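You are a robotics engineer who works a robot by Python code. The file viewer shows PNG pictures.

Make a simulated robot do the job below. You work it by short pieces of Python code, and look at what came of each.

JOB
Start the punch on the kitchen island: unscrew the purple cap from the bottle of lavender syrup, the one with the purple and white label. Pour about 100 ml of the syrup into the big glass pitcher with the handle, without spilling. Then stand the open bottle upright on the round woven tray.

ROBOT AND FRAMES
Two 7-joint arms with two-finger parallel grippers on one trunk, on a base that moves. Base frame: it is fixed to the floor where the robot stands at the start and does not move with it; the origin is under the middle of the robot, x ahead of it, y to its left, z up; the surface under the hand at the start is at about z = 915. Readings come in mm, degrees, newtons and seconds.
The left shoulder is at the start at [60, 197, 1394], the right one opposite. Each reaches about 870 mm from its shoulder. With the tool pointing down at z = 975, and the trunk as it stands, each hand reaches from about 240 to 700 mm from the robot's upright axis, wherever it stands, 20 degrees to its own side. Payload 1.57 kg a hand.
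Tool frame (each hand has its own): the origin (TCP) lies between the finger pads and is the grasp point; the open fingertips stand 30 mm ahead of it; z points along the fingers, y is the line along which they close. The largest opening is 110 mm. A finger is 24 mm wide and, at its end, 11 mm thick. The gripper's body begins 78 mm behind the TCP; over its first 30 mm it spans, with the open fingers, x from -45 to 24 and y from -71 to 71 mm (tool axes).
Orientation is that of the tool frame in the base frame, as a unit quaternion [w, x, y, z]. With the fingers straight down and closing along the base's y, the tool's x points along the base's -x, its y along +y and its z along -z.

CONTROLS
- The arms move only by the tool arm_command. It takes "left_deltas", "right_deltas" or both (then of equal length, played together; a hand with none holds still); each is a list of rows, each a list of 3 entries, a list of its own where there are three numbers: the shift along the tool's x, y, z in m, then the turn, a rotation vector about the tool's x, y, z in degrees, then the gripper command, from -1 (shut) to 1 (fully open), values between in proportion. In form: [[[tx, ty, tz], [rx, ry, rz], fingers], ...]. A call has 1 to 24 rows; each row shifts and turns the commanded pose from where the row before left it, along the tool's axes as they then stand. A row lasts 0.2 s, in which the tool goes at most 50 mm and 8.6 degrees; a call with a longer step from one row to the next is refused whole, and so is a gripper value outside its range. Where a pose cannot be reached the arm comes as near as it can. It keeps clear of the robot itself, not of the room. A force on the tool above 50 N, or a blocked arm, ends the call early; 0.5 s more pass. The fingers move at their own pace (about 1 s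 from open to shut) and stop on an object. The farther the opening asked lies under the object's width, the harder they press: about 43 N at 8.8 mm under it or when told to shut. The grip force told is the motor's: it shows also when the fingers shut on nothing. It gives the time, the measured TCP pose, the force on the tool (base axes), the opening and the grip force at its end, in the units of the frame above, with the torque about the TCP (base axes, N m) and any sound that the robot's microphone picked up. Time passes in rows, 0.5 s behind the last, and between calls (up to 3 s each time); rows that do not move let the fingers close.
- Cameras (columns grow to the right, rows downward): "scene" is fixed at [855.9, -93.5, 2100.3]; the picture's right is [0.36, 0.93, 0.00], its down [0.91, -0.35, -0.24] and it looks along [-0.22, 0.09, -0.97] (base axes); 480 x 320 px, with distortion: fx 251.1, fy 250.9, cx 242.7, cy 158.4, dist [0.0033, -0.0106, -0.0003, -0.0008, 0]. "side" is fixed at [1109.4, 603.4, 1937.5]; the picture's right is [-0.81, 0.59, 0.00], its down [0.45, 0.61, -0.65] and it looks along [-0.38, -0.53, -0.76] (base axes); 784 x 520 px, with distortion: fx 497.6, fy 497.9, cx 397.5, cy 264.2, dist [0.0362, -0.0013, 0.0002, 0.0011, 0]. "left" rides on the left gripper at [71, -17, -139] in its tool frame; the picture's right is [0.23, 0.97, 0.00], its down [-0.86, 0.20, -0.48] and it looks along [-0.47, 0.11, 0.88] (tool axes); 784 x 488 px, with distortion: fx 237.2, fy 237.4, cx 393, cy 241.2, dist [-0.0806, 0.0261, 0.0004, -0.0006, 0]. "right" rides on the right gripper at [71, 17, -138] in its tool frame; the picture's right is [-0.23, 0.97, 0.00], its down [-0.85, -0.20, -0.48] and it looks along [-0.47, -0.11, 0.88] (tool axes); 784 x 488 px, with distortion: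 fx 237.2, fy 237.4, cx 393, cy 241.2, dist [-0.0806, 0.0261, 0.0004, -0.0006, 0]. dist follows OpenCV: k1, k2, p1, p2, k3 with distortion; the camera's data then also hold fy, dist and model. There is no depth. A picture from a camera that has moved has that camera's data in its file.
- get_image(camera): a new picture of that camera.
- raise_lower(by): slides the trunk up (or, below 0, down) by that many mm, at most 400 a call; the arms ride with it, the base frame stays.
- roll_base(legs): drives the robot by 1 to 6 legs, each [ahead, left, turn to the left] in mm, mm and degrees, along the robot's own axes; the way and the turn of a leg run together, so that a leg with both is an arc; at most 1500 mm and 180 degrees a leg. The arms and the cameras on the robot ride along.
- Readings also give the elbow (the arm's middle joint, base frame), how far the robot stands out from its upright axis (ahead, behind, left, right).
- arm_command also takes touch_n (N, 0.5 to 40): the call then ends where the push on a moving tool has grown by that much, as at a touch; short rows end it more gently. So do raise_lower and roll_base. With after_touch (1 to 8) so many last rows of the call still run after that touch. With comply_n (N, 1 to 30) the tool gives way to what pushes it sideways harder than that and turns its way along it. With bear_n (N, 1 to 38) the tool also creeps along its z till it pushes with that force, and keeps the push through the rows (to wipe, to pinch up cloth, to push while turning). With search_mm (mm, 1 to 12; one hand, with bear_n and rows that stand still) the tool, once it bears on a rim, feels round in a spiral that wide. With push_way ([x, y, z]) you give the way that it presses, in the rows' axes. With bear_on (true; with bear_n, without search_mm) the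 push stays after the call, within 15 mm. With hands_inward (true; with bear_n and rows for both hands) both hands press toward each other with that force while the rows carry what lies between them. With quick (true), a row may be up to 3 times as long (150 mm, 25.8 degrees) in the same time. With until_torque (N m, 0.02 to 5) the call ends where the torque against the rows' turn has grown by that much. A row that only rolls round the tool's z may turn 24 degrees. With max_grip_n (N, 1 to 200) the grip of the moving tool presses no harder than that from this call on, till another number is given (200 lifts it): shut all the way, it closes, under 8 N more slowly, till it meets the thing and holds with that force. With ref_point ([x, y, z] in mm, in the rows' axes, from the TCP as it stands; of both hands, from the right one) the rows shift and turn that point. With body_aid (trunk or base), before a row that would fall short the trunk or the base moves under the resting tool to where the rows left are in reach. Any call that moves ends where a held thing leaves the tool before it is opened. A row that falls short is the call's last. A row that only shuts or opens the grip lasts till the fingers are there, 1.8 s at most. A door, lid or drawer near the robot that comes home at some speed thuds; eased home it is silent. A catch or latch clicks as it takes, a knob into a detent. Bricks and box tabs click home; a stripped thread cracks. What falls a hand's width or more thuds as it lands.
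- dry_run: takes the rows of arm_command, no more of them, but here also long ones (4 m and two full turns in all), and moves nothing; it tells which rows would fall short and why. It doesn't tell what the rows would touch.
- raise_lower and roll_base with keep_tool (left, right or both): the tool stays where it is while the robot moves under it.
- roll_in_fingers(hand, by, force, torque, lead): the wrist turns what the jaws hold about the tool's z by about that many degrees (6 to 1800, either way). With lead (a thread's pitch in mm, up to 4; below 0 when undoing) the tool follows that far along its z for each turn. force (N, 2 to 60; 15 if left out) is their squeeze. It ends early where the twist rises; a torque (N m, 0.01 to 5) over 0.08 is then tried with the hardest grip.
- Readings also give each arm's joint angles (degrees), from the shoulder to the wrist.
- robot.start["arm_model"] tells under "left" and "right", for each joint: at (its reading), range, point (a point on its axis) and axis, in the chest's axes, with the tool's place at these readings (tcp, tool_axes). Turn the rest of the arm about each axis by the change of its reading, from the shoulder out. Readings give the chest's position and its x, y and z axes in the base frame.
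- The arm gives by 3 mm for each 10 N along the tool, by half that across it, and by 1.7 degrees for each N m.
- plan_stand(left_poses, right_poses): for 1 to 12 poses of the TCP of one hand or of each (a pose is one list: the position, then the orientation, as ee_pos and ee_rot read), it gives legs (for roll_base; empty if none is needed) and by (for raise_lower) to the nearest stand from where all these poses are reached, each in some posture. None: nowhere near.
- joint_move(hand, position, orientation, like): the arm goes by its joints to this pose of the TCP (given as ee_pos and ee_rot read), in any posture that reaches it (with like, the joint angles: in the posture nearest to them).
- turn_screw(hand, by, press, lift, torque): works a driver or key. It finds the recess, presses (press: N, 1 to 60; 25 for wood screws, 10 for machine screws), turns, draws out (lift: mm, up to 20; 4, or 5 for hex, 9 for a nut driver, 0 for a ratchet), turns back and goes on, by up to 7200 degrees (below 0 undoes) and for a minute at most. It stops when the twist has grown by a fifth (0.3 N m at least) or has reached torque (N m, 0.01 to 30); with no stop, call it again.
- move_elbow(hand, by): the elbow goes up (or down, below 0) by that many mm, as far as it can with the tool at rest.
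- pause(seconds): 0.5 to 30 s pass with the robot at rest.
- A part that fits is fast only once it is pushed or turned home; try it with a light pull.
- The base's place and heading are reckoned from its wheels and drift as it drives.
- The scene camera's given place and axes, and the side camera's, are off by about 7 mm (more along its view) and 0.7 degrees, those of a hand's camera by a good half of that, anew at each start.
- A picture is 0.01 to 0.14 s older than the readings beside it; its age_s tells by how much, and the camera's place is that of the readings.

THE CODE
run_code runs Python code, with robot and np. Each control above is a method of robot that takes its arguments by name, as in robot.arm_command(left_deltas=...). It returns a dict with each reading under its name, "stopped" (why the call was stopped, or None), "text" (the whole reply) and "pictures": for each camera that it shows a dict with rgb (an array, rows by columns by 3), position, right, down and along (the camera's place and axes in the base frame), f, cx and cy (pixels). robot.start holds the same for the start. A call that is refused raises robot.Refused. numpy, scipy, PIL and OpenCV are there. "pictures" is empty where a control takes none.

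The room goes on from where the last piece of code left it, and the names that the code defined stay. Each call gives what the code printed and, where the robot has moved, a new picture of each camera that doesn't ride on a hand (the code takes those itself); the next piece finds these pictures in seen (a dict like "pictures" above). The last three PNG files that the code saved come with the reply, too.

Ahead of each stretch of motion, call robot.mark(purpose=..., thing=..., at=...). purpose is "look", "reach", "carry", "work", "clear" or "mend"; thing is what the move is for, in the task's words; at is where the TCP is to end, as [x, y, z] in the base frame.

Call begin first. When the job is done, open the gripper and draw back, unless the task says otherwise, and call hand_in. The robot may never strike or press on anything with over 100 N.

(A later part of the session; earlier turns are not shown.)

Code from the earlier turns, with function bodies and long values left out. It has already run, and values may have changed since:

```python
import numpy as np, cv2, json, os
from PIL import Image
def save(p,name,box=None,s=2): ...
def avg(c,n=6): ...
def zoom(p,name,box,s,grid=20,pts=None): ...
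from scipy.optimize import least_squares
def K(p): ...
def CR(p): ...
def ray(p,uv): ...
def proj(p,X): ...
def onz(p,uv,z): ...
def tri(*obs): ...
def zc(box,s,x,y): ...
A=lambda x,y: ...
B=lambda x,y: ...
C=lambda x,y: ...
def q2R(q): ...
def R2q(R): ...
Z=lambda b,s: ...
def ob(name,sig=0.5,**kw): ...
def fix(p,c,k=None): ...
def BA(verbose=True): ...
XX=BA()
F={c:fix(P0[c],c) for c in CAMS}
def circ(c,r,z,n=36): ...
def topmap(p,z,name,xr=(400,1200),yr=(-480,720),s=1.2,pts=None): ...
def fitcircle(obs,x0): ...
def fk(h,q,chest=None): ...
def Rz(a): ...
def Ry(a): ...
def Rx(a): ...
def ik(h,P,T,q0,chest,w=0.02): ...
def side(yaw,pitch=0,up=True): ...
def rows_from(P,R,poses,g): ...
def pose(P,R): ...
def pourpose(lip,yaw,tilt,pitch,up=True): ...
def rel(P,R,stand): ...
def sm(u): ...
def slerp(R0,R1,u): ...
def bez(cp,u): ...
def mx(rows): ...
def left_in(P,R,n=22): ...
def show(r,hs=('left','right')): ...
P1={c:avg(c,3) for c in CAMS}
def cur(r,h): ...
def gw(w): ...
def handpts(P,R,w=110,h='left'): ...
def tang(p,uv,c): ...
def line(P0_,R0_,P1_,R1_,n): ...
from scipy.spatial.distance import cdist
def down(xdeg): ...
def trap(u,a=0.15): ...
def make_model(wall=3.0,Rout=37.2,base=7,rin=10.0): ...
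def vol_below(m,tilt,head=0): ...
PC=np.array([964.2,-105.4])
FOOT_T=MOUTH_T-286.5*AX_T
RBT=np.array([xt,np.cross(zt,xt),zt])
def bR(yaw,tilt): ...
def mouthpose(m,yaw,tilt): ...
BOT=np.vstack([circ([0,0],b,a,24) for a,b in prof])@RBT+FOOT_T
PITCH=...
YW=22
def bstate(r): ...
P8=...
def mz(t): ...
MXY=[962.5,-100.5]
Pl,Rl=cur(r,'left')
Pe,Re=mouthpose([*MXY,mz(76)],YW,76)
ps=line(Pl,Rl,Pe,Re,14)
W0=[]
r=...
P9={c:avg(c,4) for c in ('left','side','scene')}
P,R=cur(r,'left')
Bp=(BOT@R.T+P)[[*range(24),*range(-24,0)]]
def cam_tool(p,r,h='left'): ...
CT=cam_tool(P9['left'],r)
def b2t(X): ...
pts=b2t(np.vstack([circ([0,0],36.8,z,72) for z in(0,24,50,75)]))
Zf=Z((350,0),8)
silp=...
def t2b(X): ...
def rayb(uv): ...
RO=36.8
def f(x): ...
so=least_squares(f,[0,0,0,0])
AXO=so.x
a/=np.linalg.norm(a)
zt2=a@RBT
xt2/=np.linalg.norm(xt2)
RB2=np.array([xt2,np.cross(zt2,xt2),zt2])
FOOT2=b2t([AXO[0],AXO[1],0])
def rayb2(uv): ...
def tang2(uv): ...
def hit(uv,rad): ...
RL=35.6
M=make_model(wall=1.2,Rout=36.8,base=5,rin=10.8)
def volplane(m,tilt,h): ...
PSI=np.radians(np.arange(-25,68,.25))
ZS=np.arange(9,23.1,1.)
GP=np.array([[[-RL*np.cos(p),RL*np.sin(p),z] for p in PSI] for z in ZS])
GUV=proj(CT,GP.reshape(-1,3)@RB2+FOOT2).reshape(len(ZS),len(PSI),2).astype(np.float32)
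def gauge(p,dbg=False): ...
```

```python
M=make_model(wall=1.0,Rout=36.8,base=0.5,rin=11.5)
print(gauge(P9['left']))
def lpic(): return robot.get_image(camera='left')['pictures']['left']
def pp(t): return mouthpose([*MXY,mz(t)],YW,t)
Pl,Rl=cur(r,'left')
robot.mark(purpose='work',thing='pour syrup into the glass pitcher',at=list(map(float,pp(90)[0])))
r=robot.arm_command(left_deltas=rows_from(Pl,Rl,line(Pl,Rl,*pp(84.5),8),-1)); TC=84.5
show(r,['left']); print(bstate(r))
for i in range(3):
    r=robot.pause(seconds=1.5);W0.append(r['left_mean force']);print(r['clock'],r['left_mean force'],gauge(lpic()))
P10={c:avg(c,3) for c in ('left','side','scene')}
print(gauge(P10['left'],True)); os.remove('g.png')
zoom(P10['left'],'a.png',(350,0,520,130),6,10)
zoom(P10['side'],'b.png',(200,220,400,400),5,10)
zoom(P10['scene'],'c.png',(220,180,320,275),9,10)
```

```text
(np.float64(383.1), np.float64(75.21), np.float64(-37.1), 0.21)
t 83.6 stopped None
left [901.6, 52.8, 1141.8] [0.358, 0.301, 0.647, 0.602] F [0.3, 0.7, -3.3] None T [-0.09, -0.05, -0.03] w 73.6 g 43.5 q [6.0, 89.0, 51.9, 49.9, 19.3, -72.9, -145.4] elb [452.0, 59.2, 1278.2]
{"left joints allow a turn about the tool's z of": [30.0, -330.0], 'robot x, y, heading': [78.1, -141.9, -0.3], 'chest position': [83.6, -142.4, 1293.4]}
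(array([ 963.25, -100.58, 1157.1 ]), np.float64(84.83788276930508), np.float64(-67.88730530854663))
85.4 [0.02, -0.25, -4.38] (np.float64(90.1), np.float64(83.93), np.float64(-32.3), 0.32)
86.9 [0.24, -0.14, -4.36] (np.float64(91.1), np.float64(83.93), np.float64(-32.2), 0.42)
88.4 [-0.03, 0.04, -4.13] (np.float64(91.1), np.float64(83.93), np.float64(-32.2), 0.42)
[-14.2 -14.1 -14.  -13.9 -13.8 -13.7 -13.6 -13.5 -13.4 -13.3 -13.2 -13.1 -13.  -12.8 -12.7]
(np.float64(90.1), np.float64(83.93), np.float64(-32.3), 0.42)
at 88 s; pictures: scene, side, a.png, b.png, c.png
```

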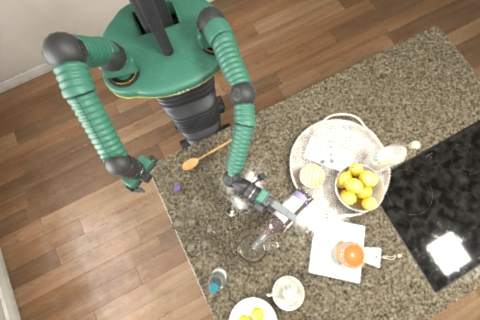

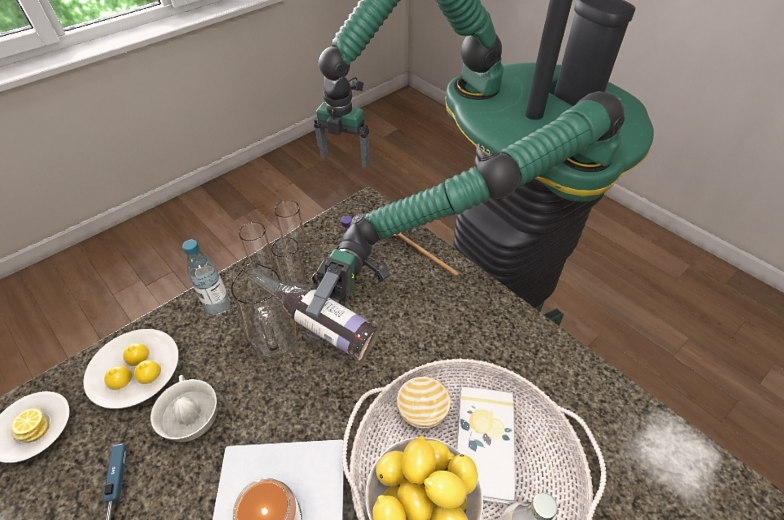

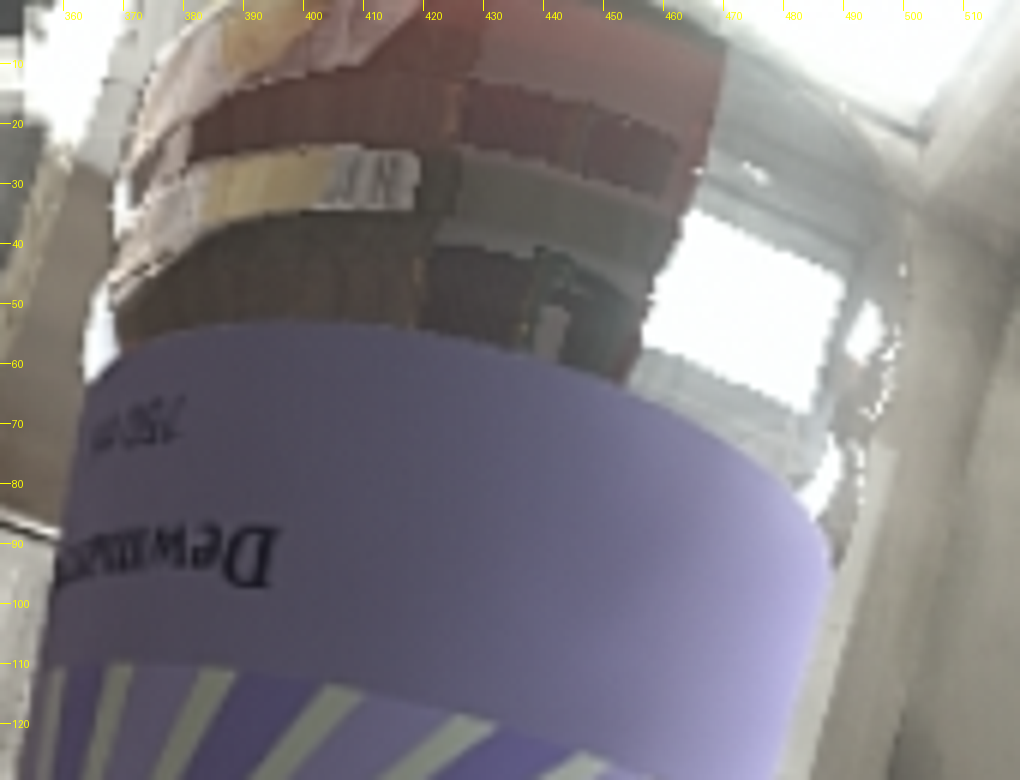

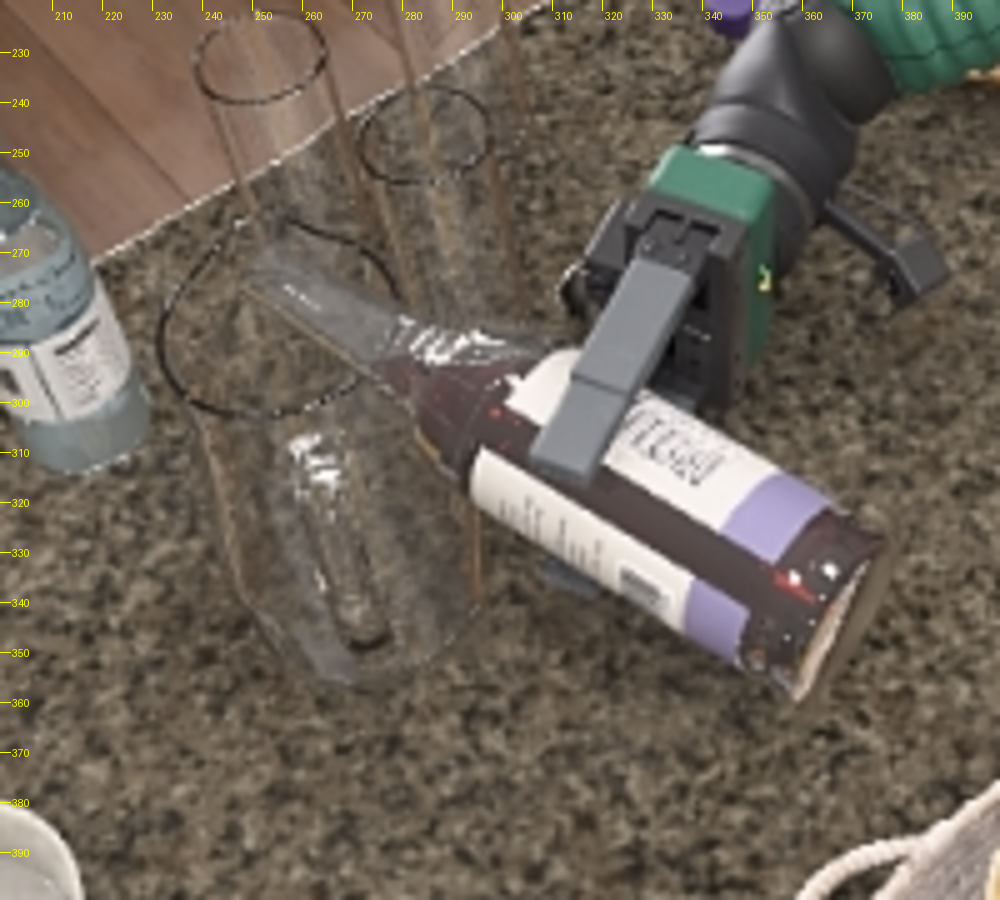

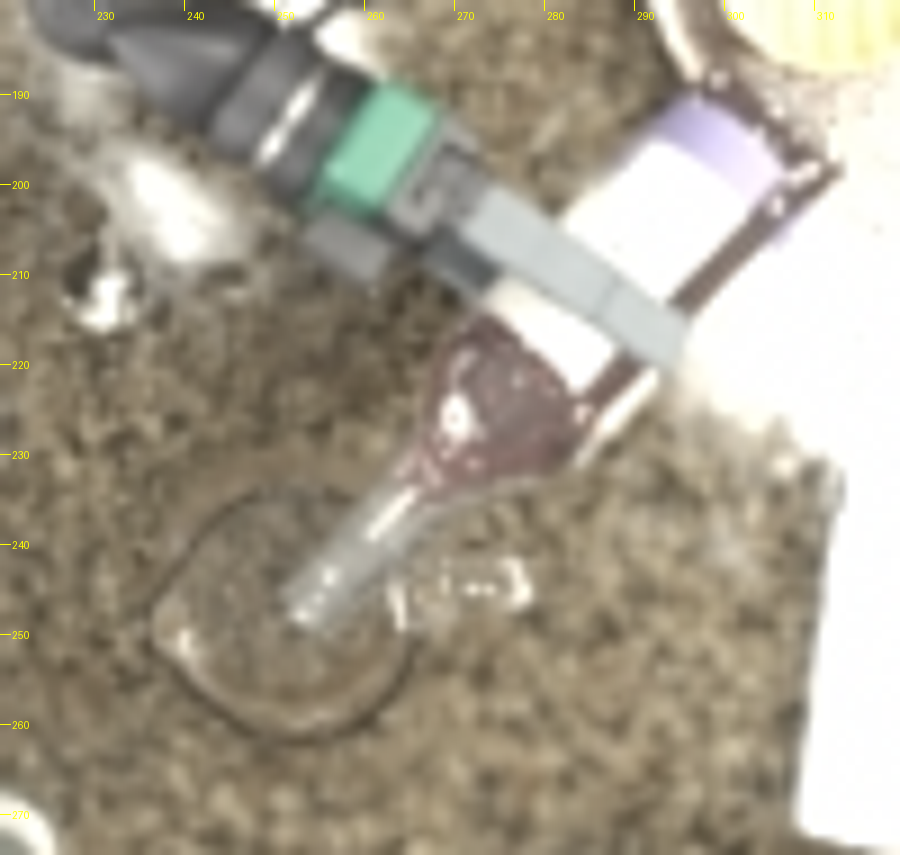

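```python
PSI=np.radians(np.arange(-45,68,.25));ZS=np.arange(2,22.1,1.)
GP=np.array([[[-RL*np.cos(p),RL*np.sin(p),z] for p in PSI] for z in ZS])
GUV=proj(CT,GP.reshape(-1,3)@RB2+FOOT2).reshape(len(ZS),len(PSI),2).astype(np.float32)
def gauge(p,rng_=(200,450),strip=None):
    upc=CR(fix(p,'left'))@np.array([0,0,1.]);up=RB2@(CR(CT).T@upc);up/=np.linalg.norm(up)
    tilt=np.degrees(np.arccos(up[2]));t=np.radians(tilt)
    im=cv2.remap(p['rgb'].astype(np.float32),GUV[...,0],GUV[...,1],cv2.INTER_LINEAR)
    H=np.arange(-22,32,.1);S=np.array([[np.interp(H,GP[i]@up,im[i,:,c]) for c in range(3)] for i in range(len(ZS))]).transpose(0,2,1)
    G=np.log(S[...,1]+10);k=np.r_[np.ones(10),0,-np.ones(10)]/10
    D=np.array([np.convolve(g,k,'same') for g in G]);sc_=np.clip(D,-.6,.6).mean(0)*.5+np.percentile(D,25,axis=0)*.5
    Hc=H[::10];V=np.interp(H,Hc,[volplane(M,tilt,h) for h in Hc]);ok=(V>rng_[0])&(V<rng_[1]);ok[:12]=ok[-12:]=False
    j=int(np.argmax(np.where(ok,sc_,-9)));h=H[j]
    if strip is not None: s=S.copy();s[:3,j]=(0,255,0);s[-3:,j]=(0,255,0);strip.append(s)
    return float(round(volplane(M,tilt,h),1)),float(round(tilt,2)),float(round(h-(284*np.cos(t)-M[1][-1]*np.sin(t)),1)),float(round(sc_[j],2))
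stp=[]
print(gauge(P9['left'],strip=stp),gauge(P10['left'],strip=stp),gauge(lpic(),strip=stp))
def savestrip(stp,name,sy=4): 
    a=np.vstack(stp).astype(np.uint8);Image.fromarray(a).resize((a.shape[1]*2,a.shape[0]*sy),0).save(name)
savestrip(stp,'a.png',8)
for t in np.arange(84,93,.5): print(t,[round(vol_below(M,t,h)[0]) for h in (0,2,4,6,8)])
print(np.average(np.array(W0),0,weights=[2]*4+[1.5]*3))
```

```text
(383.9, 75.21, -36.5, 0.11) (372.3, 83.93, -9.0, 0.37) (372.3, 83.93, -9.0, 0.37)
84.0 [505, 535, 566, 596, 625]
84.5 [482, 513, 544, 574, 604]
85.0 [459, 490, 521, 552, 583]
85.5 [436, 467, 498, 529, 560]
86.0 [412, 443, 475, 507, 538]
86.5 [389, 420, 452, 483, 515]
87.0 [365, 396, 428, 460, 492]
87.5 [342, 373, 404, 436, 468]
88.0 [318, 349, 381, 413, 445]
88.5 [295, 326, 357, 389, 421]
89.0 [272, 302, 333, 365, 397]
89.5 [249, 279, 310, 342, 374]
90.0 [227, 256, 287, 318, 350]
90.5 [205, 234, 264, 295, 326]
91.0 [184, 212, 241, 272, 303]
91.5 [163, 190, 219, 249, 280]
92.0 [143, 169, 197, 227, 257]
92.5 [124, 149, 176, 205, 235]
[ 0.05 -0.02 -4.2 ]
at 88 s; pictures: a.png
```

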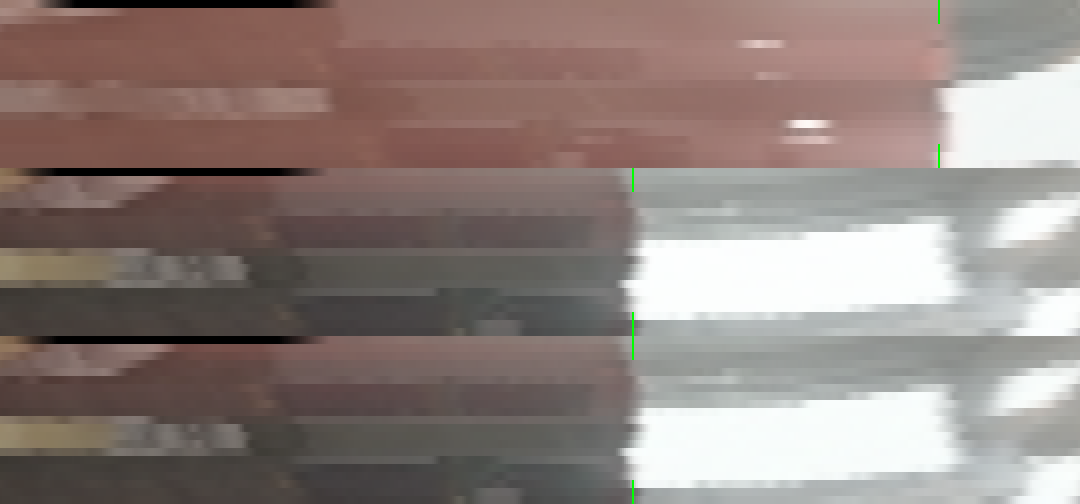

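```python
RL=36.3
GP=np.array([[[-RL*np.cos(p),RL*np.sin(p),z] for p in PSI] for z in ZS])
GUV=proj(CT,GP.reshape(-1,3)@RB2+FOOT2).reshape(len(ZS),len(PSI),2).astype(np.float32)
print(gauge(P9['left']),gauge(P10['left']))
V0=gauge(P10['left'])[0]
def tilt_to(t,n):
    global TC
    ps=[pp(TC+(t-TC)*sm((i+1)/n)) for i in range(n)]
    rr_=robot.arm_command(left_deltas=rows_from(*pp(TC),ps,-1));TC=t;return rr_
log=[];stp=[];shots=[];fz=[]
try:
    r=tilt_to(89.2,12); Vp=V0;tp=r['clock']-1;why='count'
    for i in range(36):
        p=lpic();g=gauge(p,(Vp-60,Vp+15),stp);t=r['clock'];rate=(Vp-g[0])/max(t-tp,.3);out=V0-g[0]
        if r.get('left_mean force'): fz.append(r['left_mean force'][2])
        log.append((t,round(TC,2),g,round(out),round(rate,1),r.get('left_mean force'),r.get('sound')));Vp,tp=g[0],t
        if i in(1,4): shots.append((p,robot.get_image(camera='side')['pictures']['side']))
        if r['stopped']: why='stop '+r['stopped'];break
        if g[3]<0.06: why='gauge unsure';break
        if out+max(rate,0)*0.7>=99: why='amount';break
        if len(fz)>=4 and np.mean(fz[-4:])+4.2>1.35: why='weight';break
        if rate<6 and TC<90.9: r=tilt_to(TC+.3,2)
        else: r=robot.pause(seconds=.5)
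finally:
    r=tilt_to(84.5,4)
print(why)
for l in log: print(l)
show(r,['left'])
W1=[]
for i in range(3):
    r=robot.pause(seconds=2);W1.append(r['left_mean force']);print(r['clock'],r['left_mean force'],gauge(lpic(),strip=stp))
P11={c:avg(c,3) for c in ('left','side','scene')}
savestrip(stp,'a.png',2)
save(P11['left'],'b.png')
ims=[Image.fromarray(q['rgb']).crop((205,225,395,395)).resize((760,680),Image.BICUBIC) for q in [s[1] for s in shots][-1:]+[P11['side']]]
Image.fromarray(np.hstack([np.array(i) for i in ims])).save('c.png')
```

```text
(382.7, 75.21, -36.6, 0.1) (369.4, 83.93, -9.2, 0.34)
amount
(90.8, 89.2, (353.8, 88.69, 4.4, 0.37), 16, 15.6, None, None)
(92.1, 89.2, (344.3, 88.69, 3.8, 0.37), 25, 7.3, [0.05, 0.21, -4.24], None)
(93.8, 89.2, (339.5, 88.69, 3.5, 0.39), 30, 2.8, [-0.3, -0.23, -3.79], None)
(95.5, 89.5, (328.3, 89.09, 4.0, 0.41), 41, 6.6, None, None)
(96.7, 89.5, (328.0, 89.08, 3.9, 0.4), 41, 0.3, [-0.23, -0.02, -4.4], None)
(98.4, 89.8, (319.6, 89.01, 3.2, 0.39), 50, 4.9, None, None)
(99.7, 90.1, (304.7, 89.73, 4.4, 0.39), 65, 11.5, None, None)
(101.0, 90.1, (304.5, 89.72, 4.3, 0.41), 65, 0.2, [0.02, -0.21, -3.56], None)
(102.7, 90.4, (293.2, 90.11, 4.7, 0.37), 76, 6.6, None, None)
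(104.0, 90.4, (285.1, 90.1, 4.2, 0.35), 84, 6.2, [0.26, -0.42, -3.78], None)
(105.2, 90.4, (288.2, 90.1, 4.4, 0.38), 81, -2.6, [-0.33, -0.09, -3.56], None)
(106.5, 90.7, (269.6, 90.04, 3.0, 0.37), 100, 14.3, None, None)
t 108.3 stopped None
left [901.4, 52.8, 1141.0] [0.358, 0.302, 0.647, 0.601] F [-0.1, 0.8, -2.9] None T [-0.08, -0.02, 0.0] w 73.3 g 43.0 q [5.9, 88.6, 51.2, 50.0, 20.1, -72.6, -145.4] elb [453.4, 62.3, 1278.5]
{"left joints allow a turn about the tool's z of": [30.0, -330.0], 'robot x, y, heading': [78.1, -141.9, -0.3], 'chest position': [83.4, -142.4, 1293.3]}
110.6 [-0.11, 0.08, -3.4] (280.9, 84.2, -14.7, 0.37)
112.6 [0.0, 0.21, -3.45] (279.6, 84.2, -14.8, 0.36)
114.6 [-0.01, 0.14, -3.38] (279.6, 84.2, -14.8, 0.36)
at 115 s; pictures: scene, side, a.png, b.png, c.png
```

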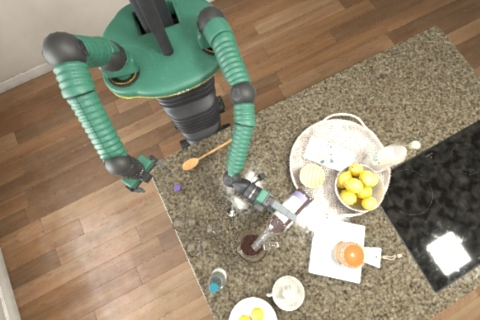

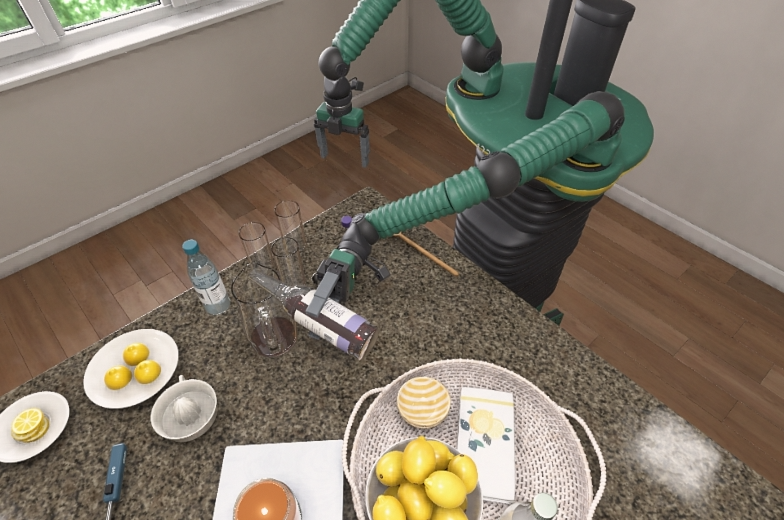

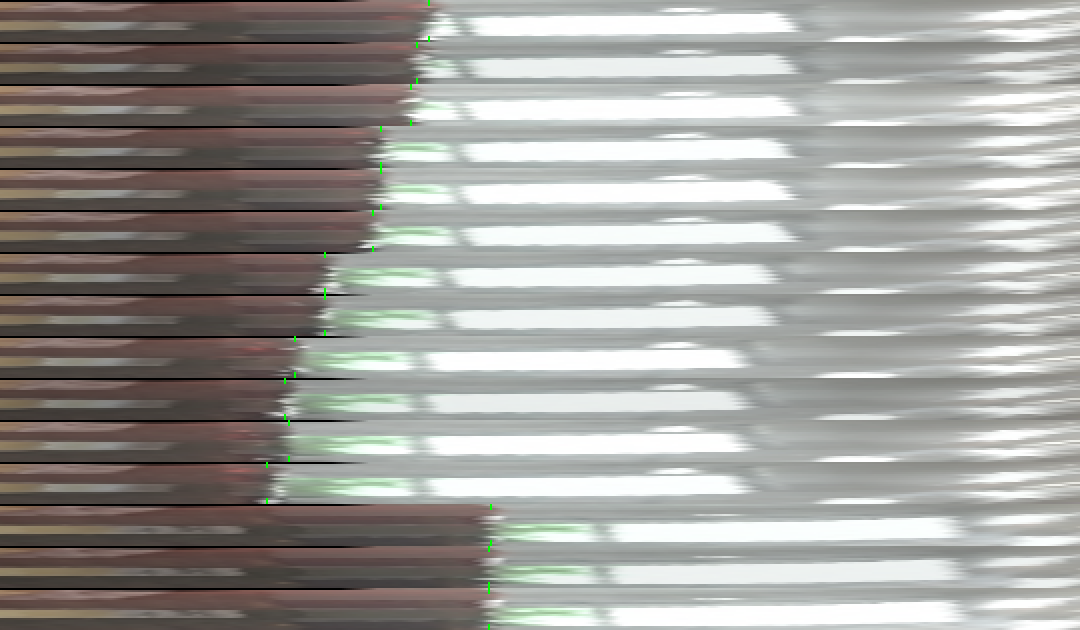

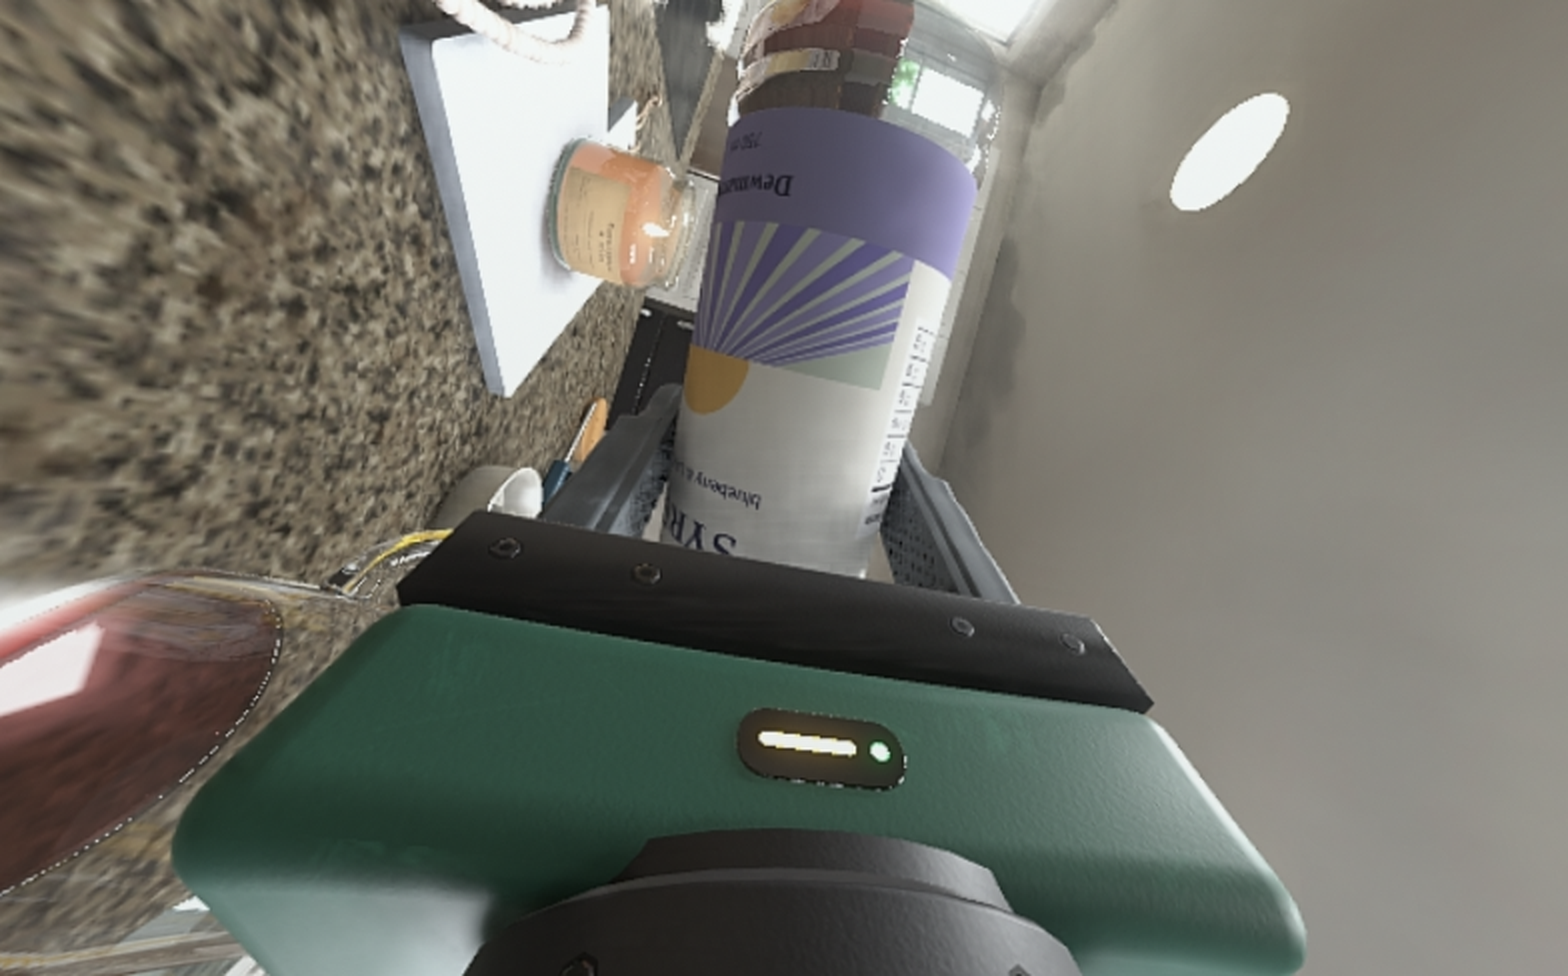

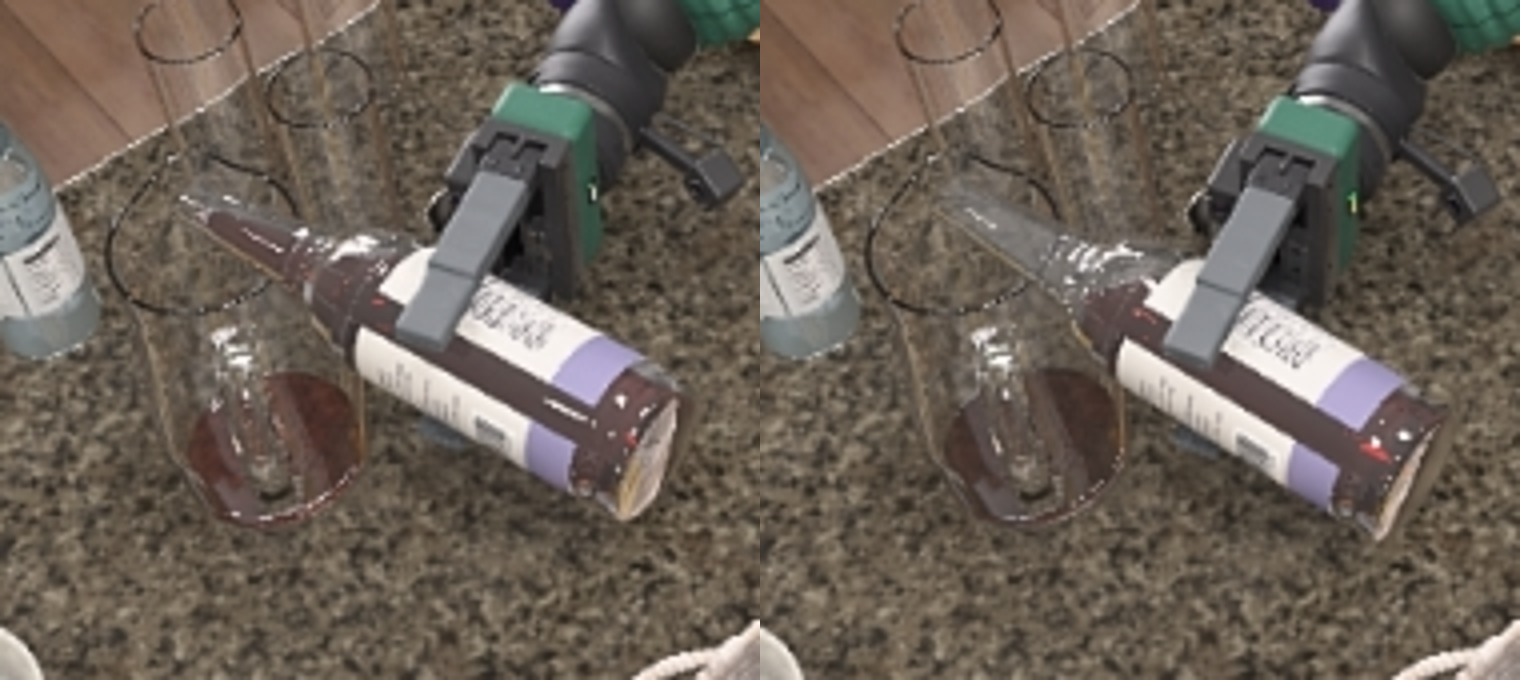

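```python
r=robot.pause(seconds=6);print(r['left_mean force'])
for nm,p in(('a.png',P10['left']),('b.png',P11['left'])):
    zoom(p,nm,(0,270,200,460),6,10,pts=proj(fix(p,'left'),np.vstack([circ(PC,52,922,72),circ(PC,52.7,932,36)])))
print(gauge(P11['left']),gauge(lpic()))
zoom(P11['scene'],'c.png',(220,180,320,275),9,10)
```

```text
[-0.03, -0.08, -3.39]
(279.6, 84.2, -14.8, 0.36) (279.6, 84.2, -14.8, 0.35)
at 121 s; pictures: scene, side, a.png, b.png, c.png
```

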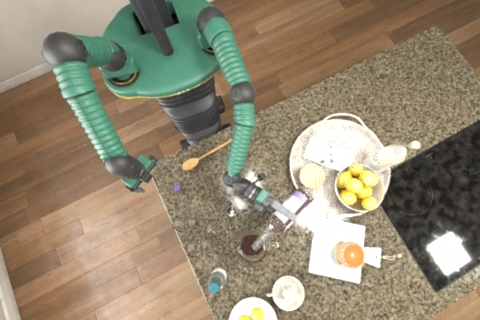

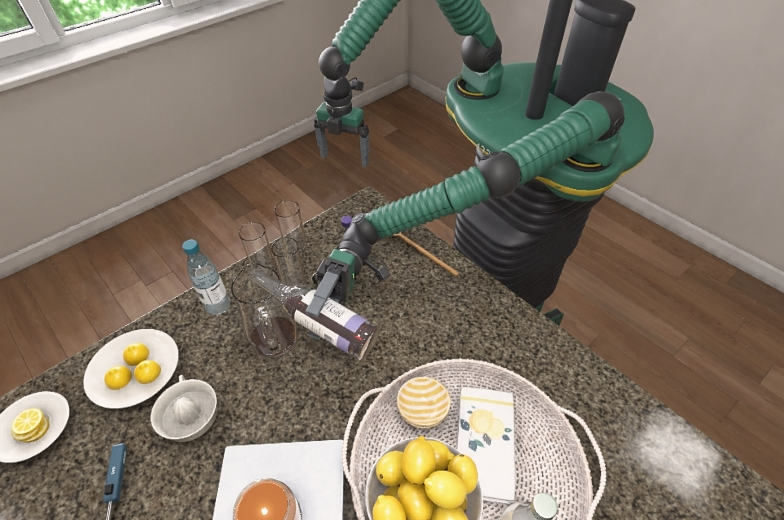

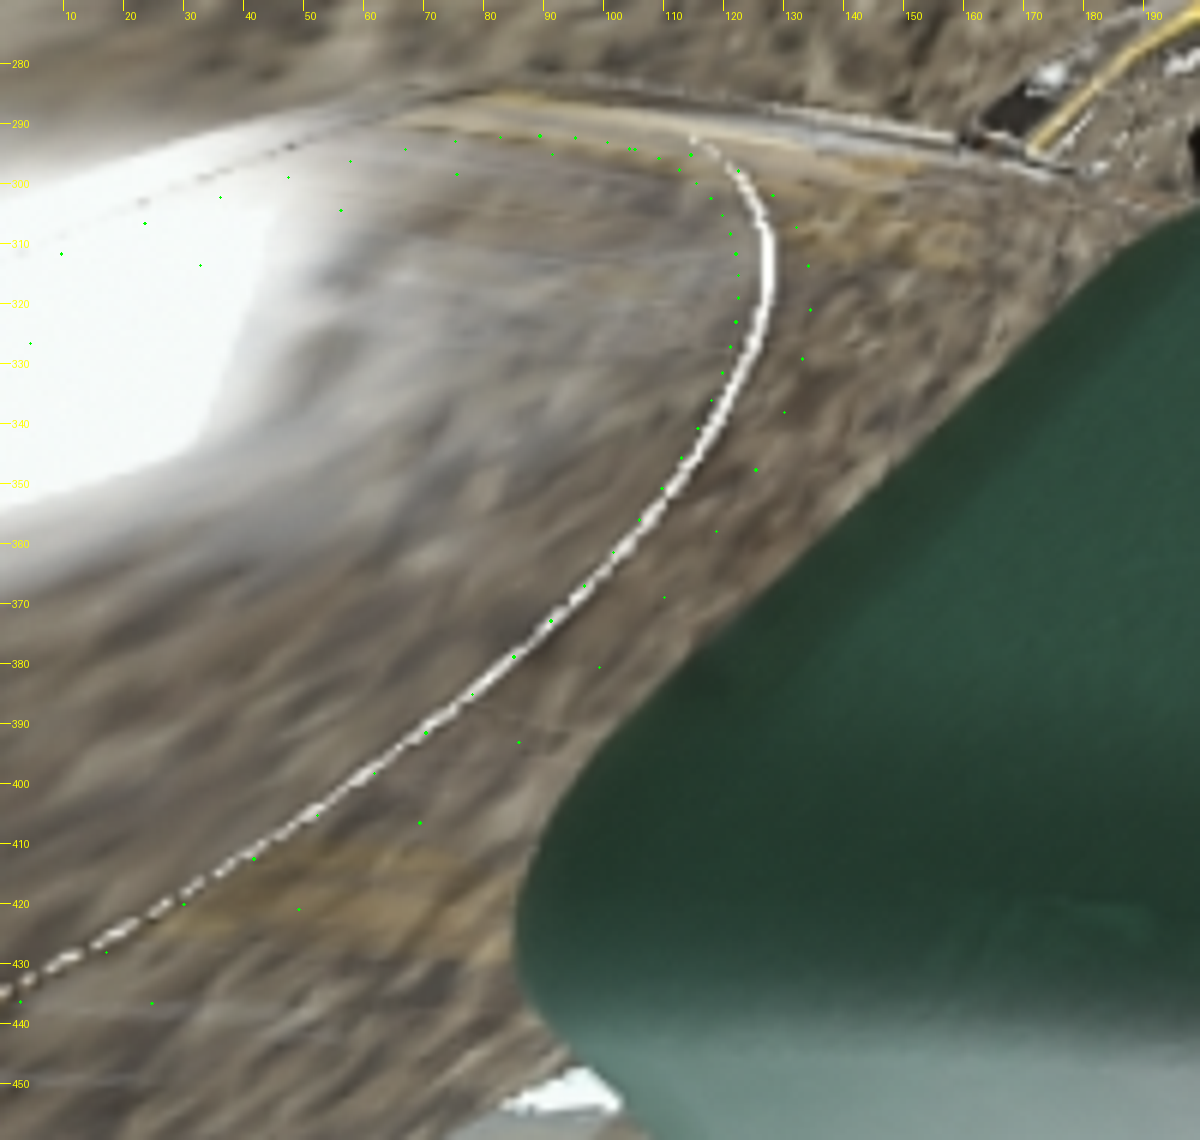

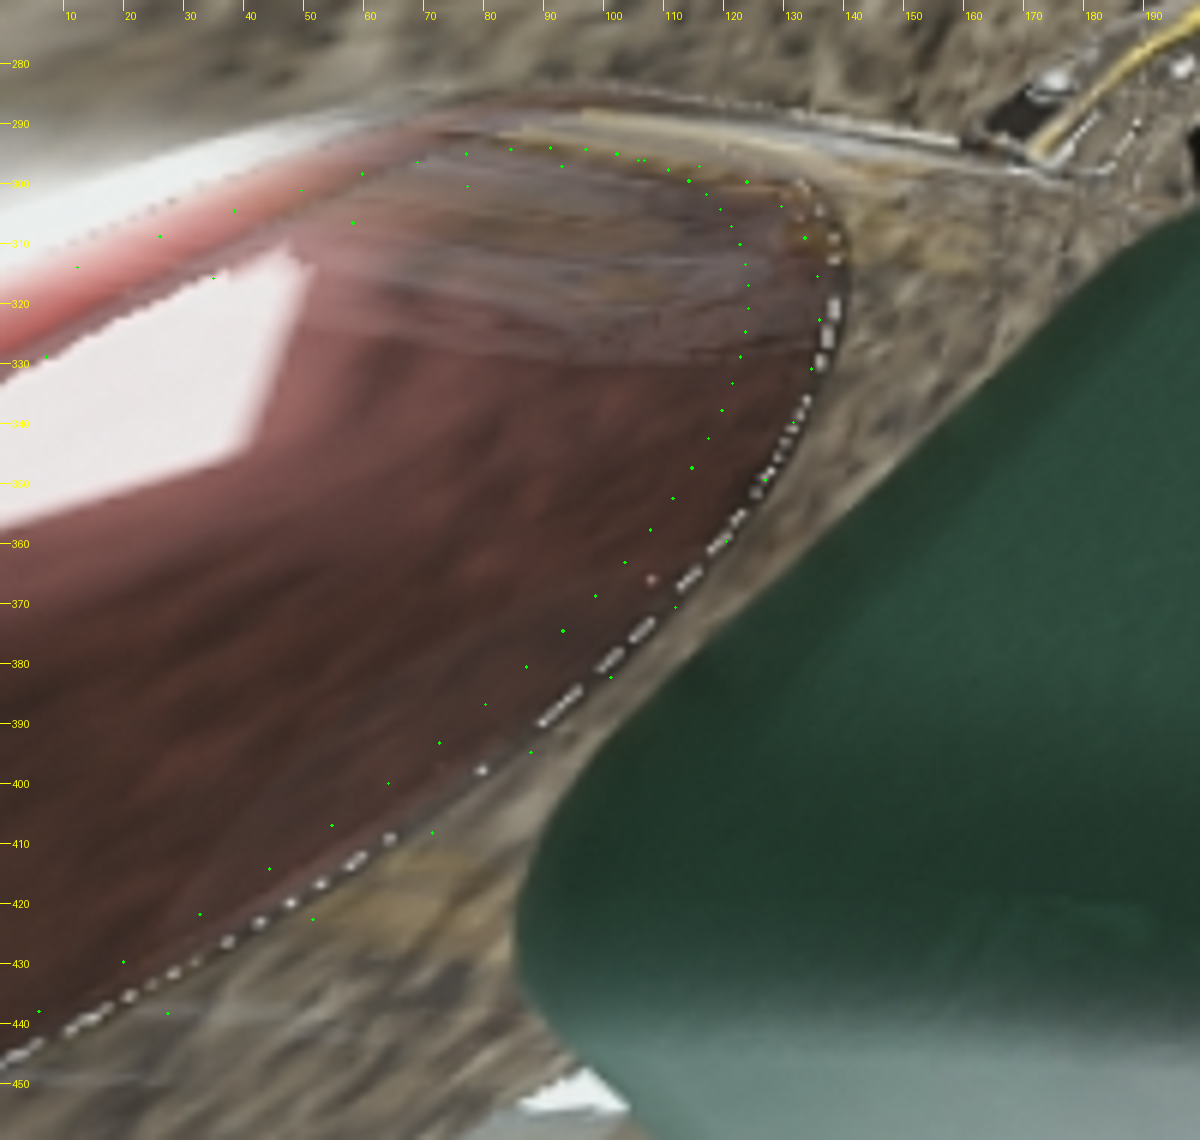

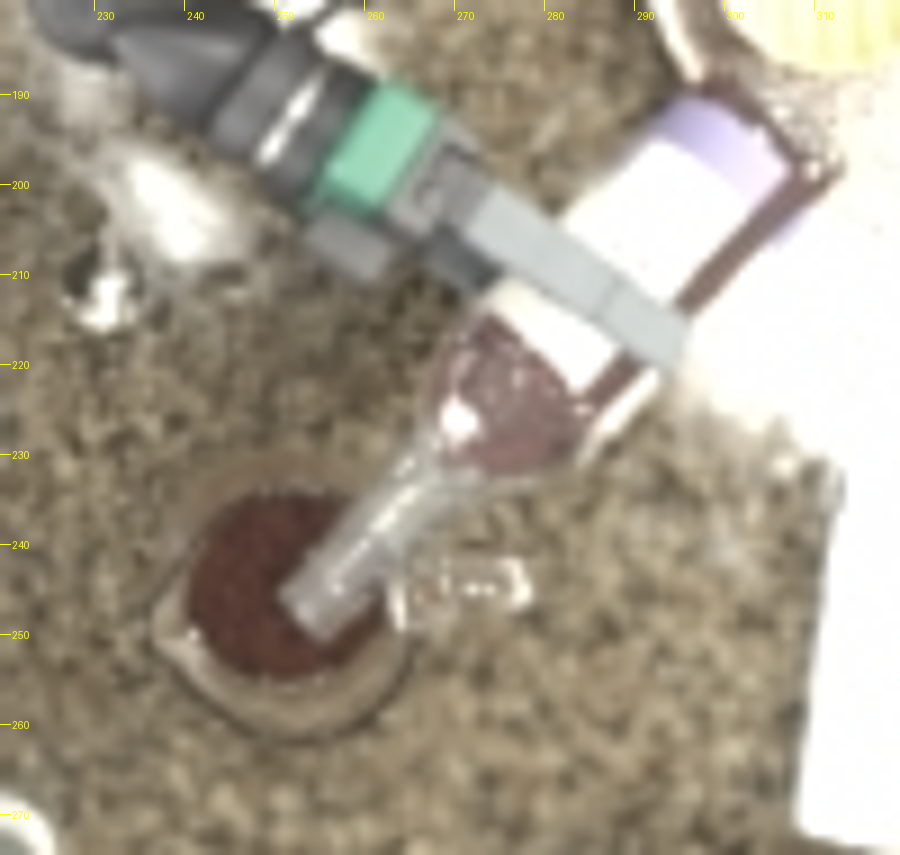

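```python
robot.mark(purpose='work',thing='pour syrup into the glass pitcher',at=list(map(float,pp(91)[0])))
try:
    r=tilt_to(91.05,6); print(r['clock'],gauge(lpic()))
    for i in range(3):
        r=robot.pause(seconds=.5); g=gauge(lpic()); print(r['clock'],g,r['left_mean force'])
        if V0-g[0]>=103: break
finally:
    r=tilt_to(84.5,4)
r=robot.pause(seconds=5);print(r['left_mean force'])
P12={c:avg(c,3) for c in ('left','side')}
g=gauge(P12['left']);print(g,'out',V0-g[0])
p=P12['left'];zoom(p,'a.png',(0,270,200,460),6,10,pts=proj(fix(p,'left'),np.vstack([circ(PC,52,922,72),circ(PC,52.7,932,36)])))
```

```text
122.1 (273.5, 90.62, 5.0, 0.36)
123.4 (265.2, 90.6, 4.4, 0.43) [-0.14, -0.11, -3.16]
[0.08, 0.02, -3.21]
(260.6, 84.12, -16.6, 0.34) out 108.79999999999995
at 131 s; pictures: scene, side, a.png
```

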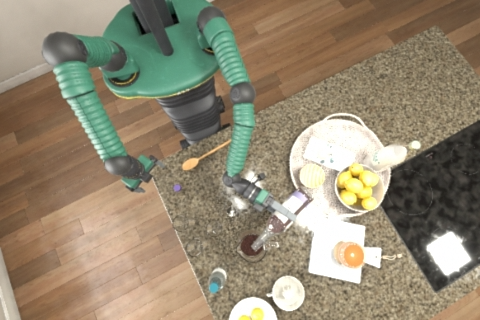

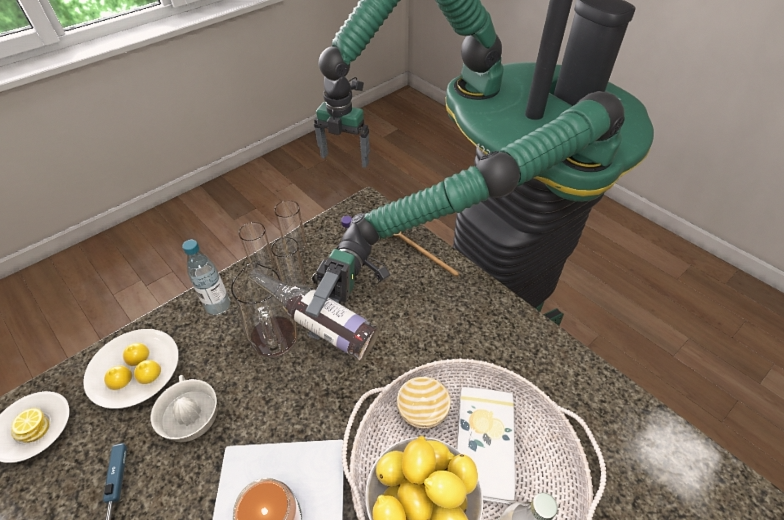

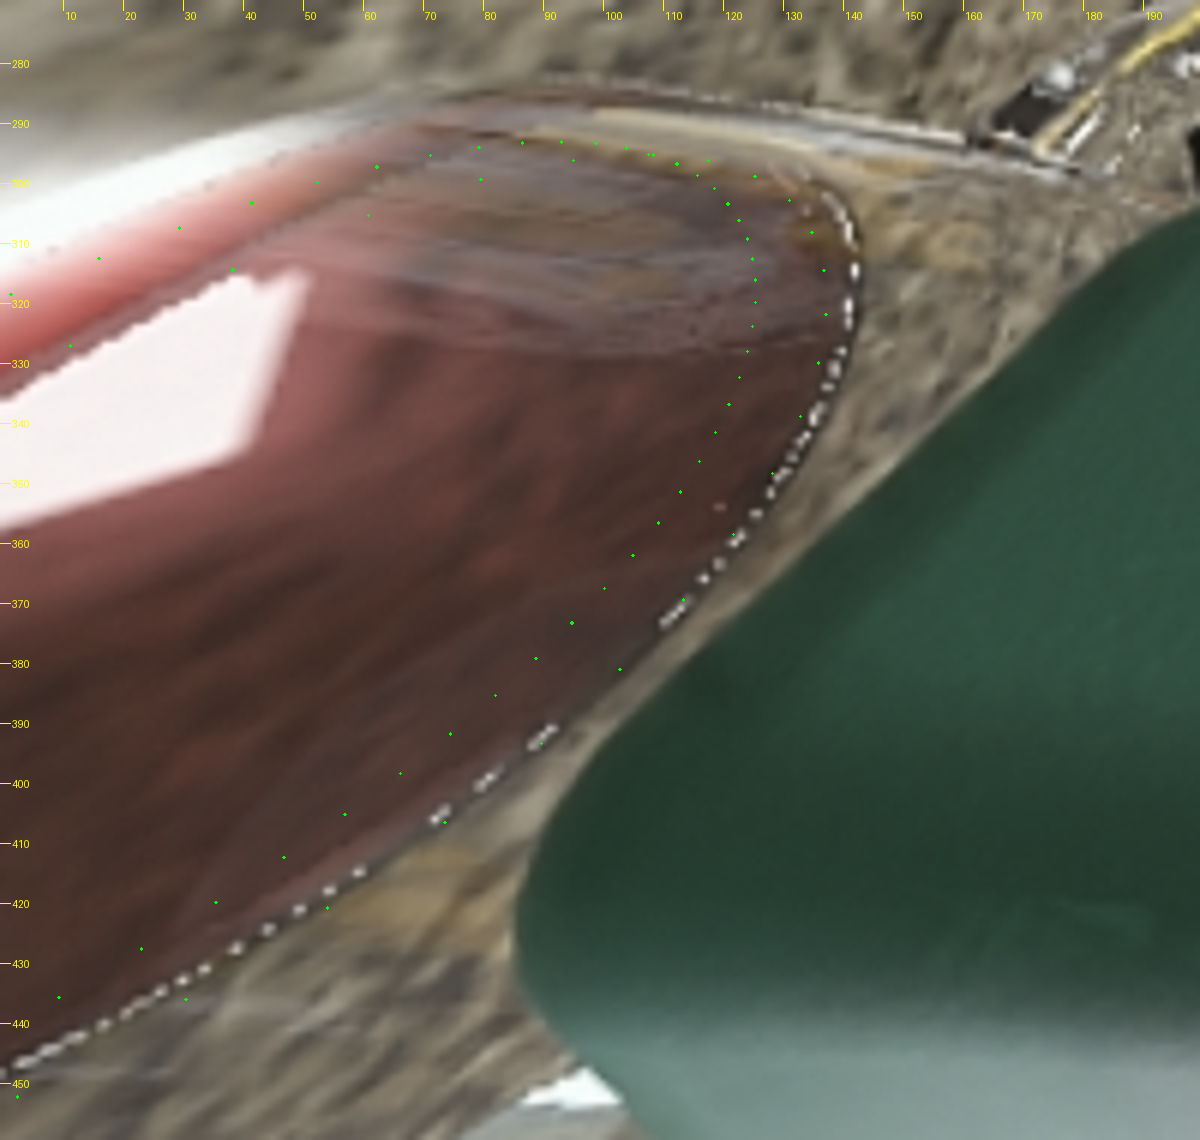

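```python
TP=np.array([691,503.]);TCN=np.array([795.1,402.7])
nap=np.linspace(XX['n2'],XX['n3'],30)
pts=np.vstack([circ(TP,37.5,923),circ(TCN,200,923,120),nap,circ([842,559],40,923)])
topmap(F['side'],923,'a.png',(530,900),(300,680),3,pts)
topmap(F['right'],923,'b.png',(530,900),(300,680),3,pts)
topmap(fix(P1['left'],'left'),923,'c.png',(530,900),(300,680),3,pts)
```

```text
at 131 s; pictures: a.png, b.png, c.png
```

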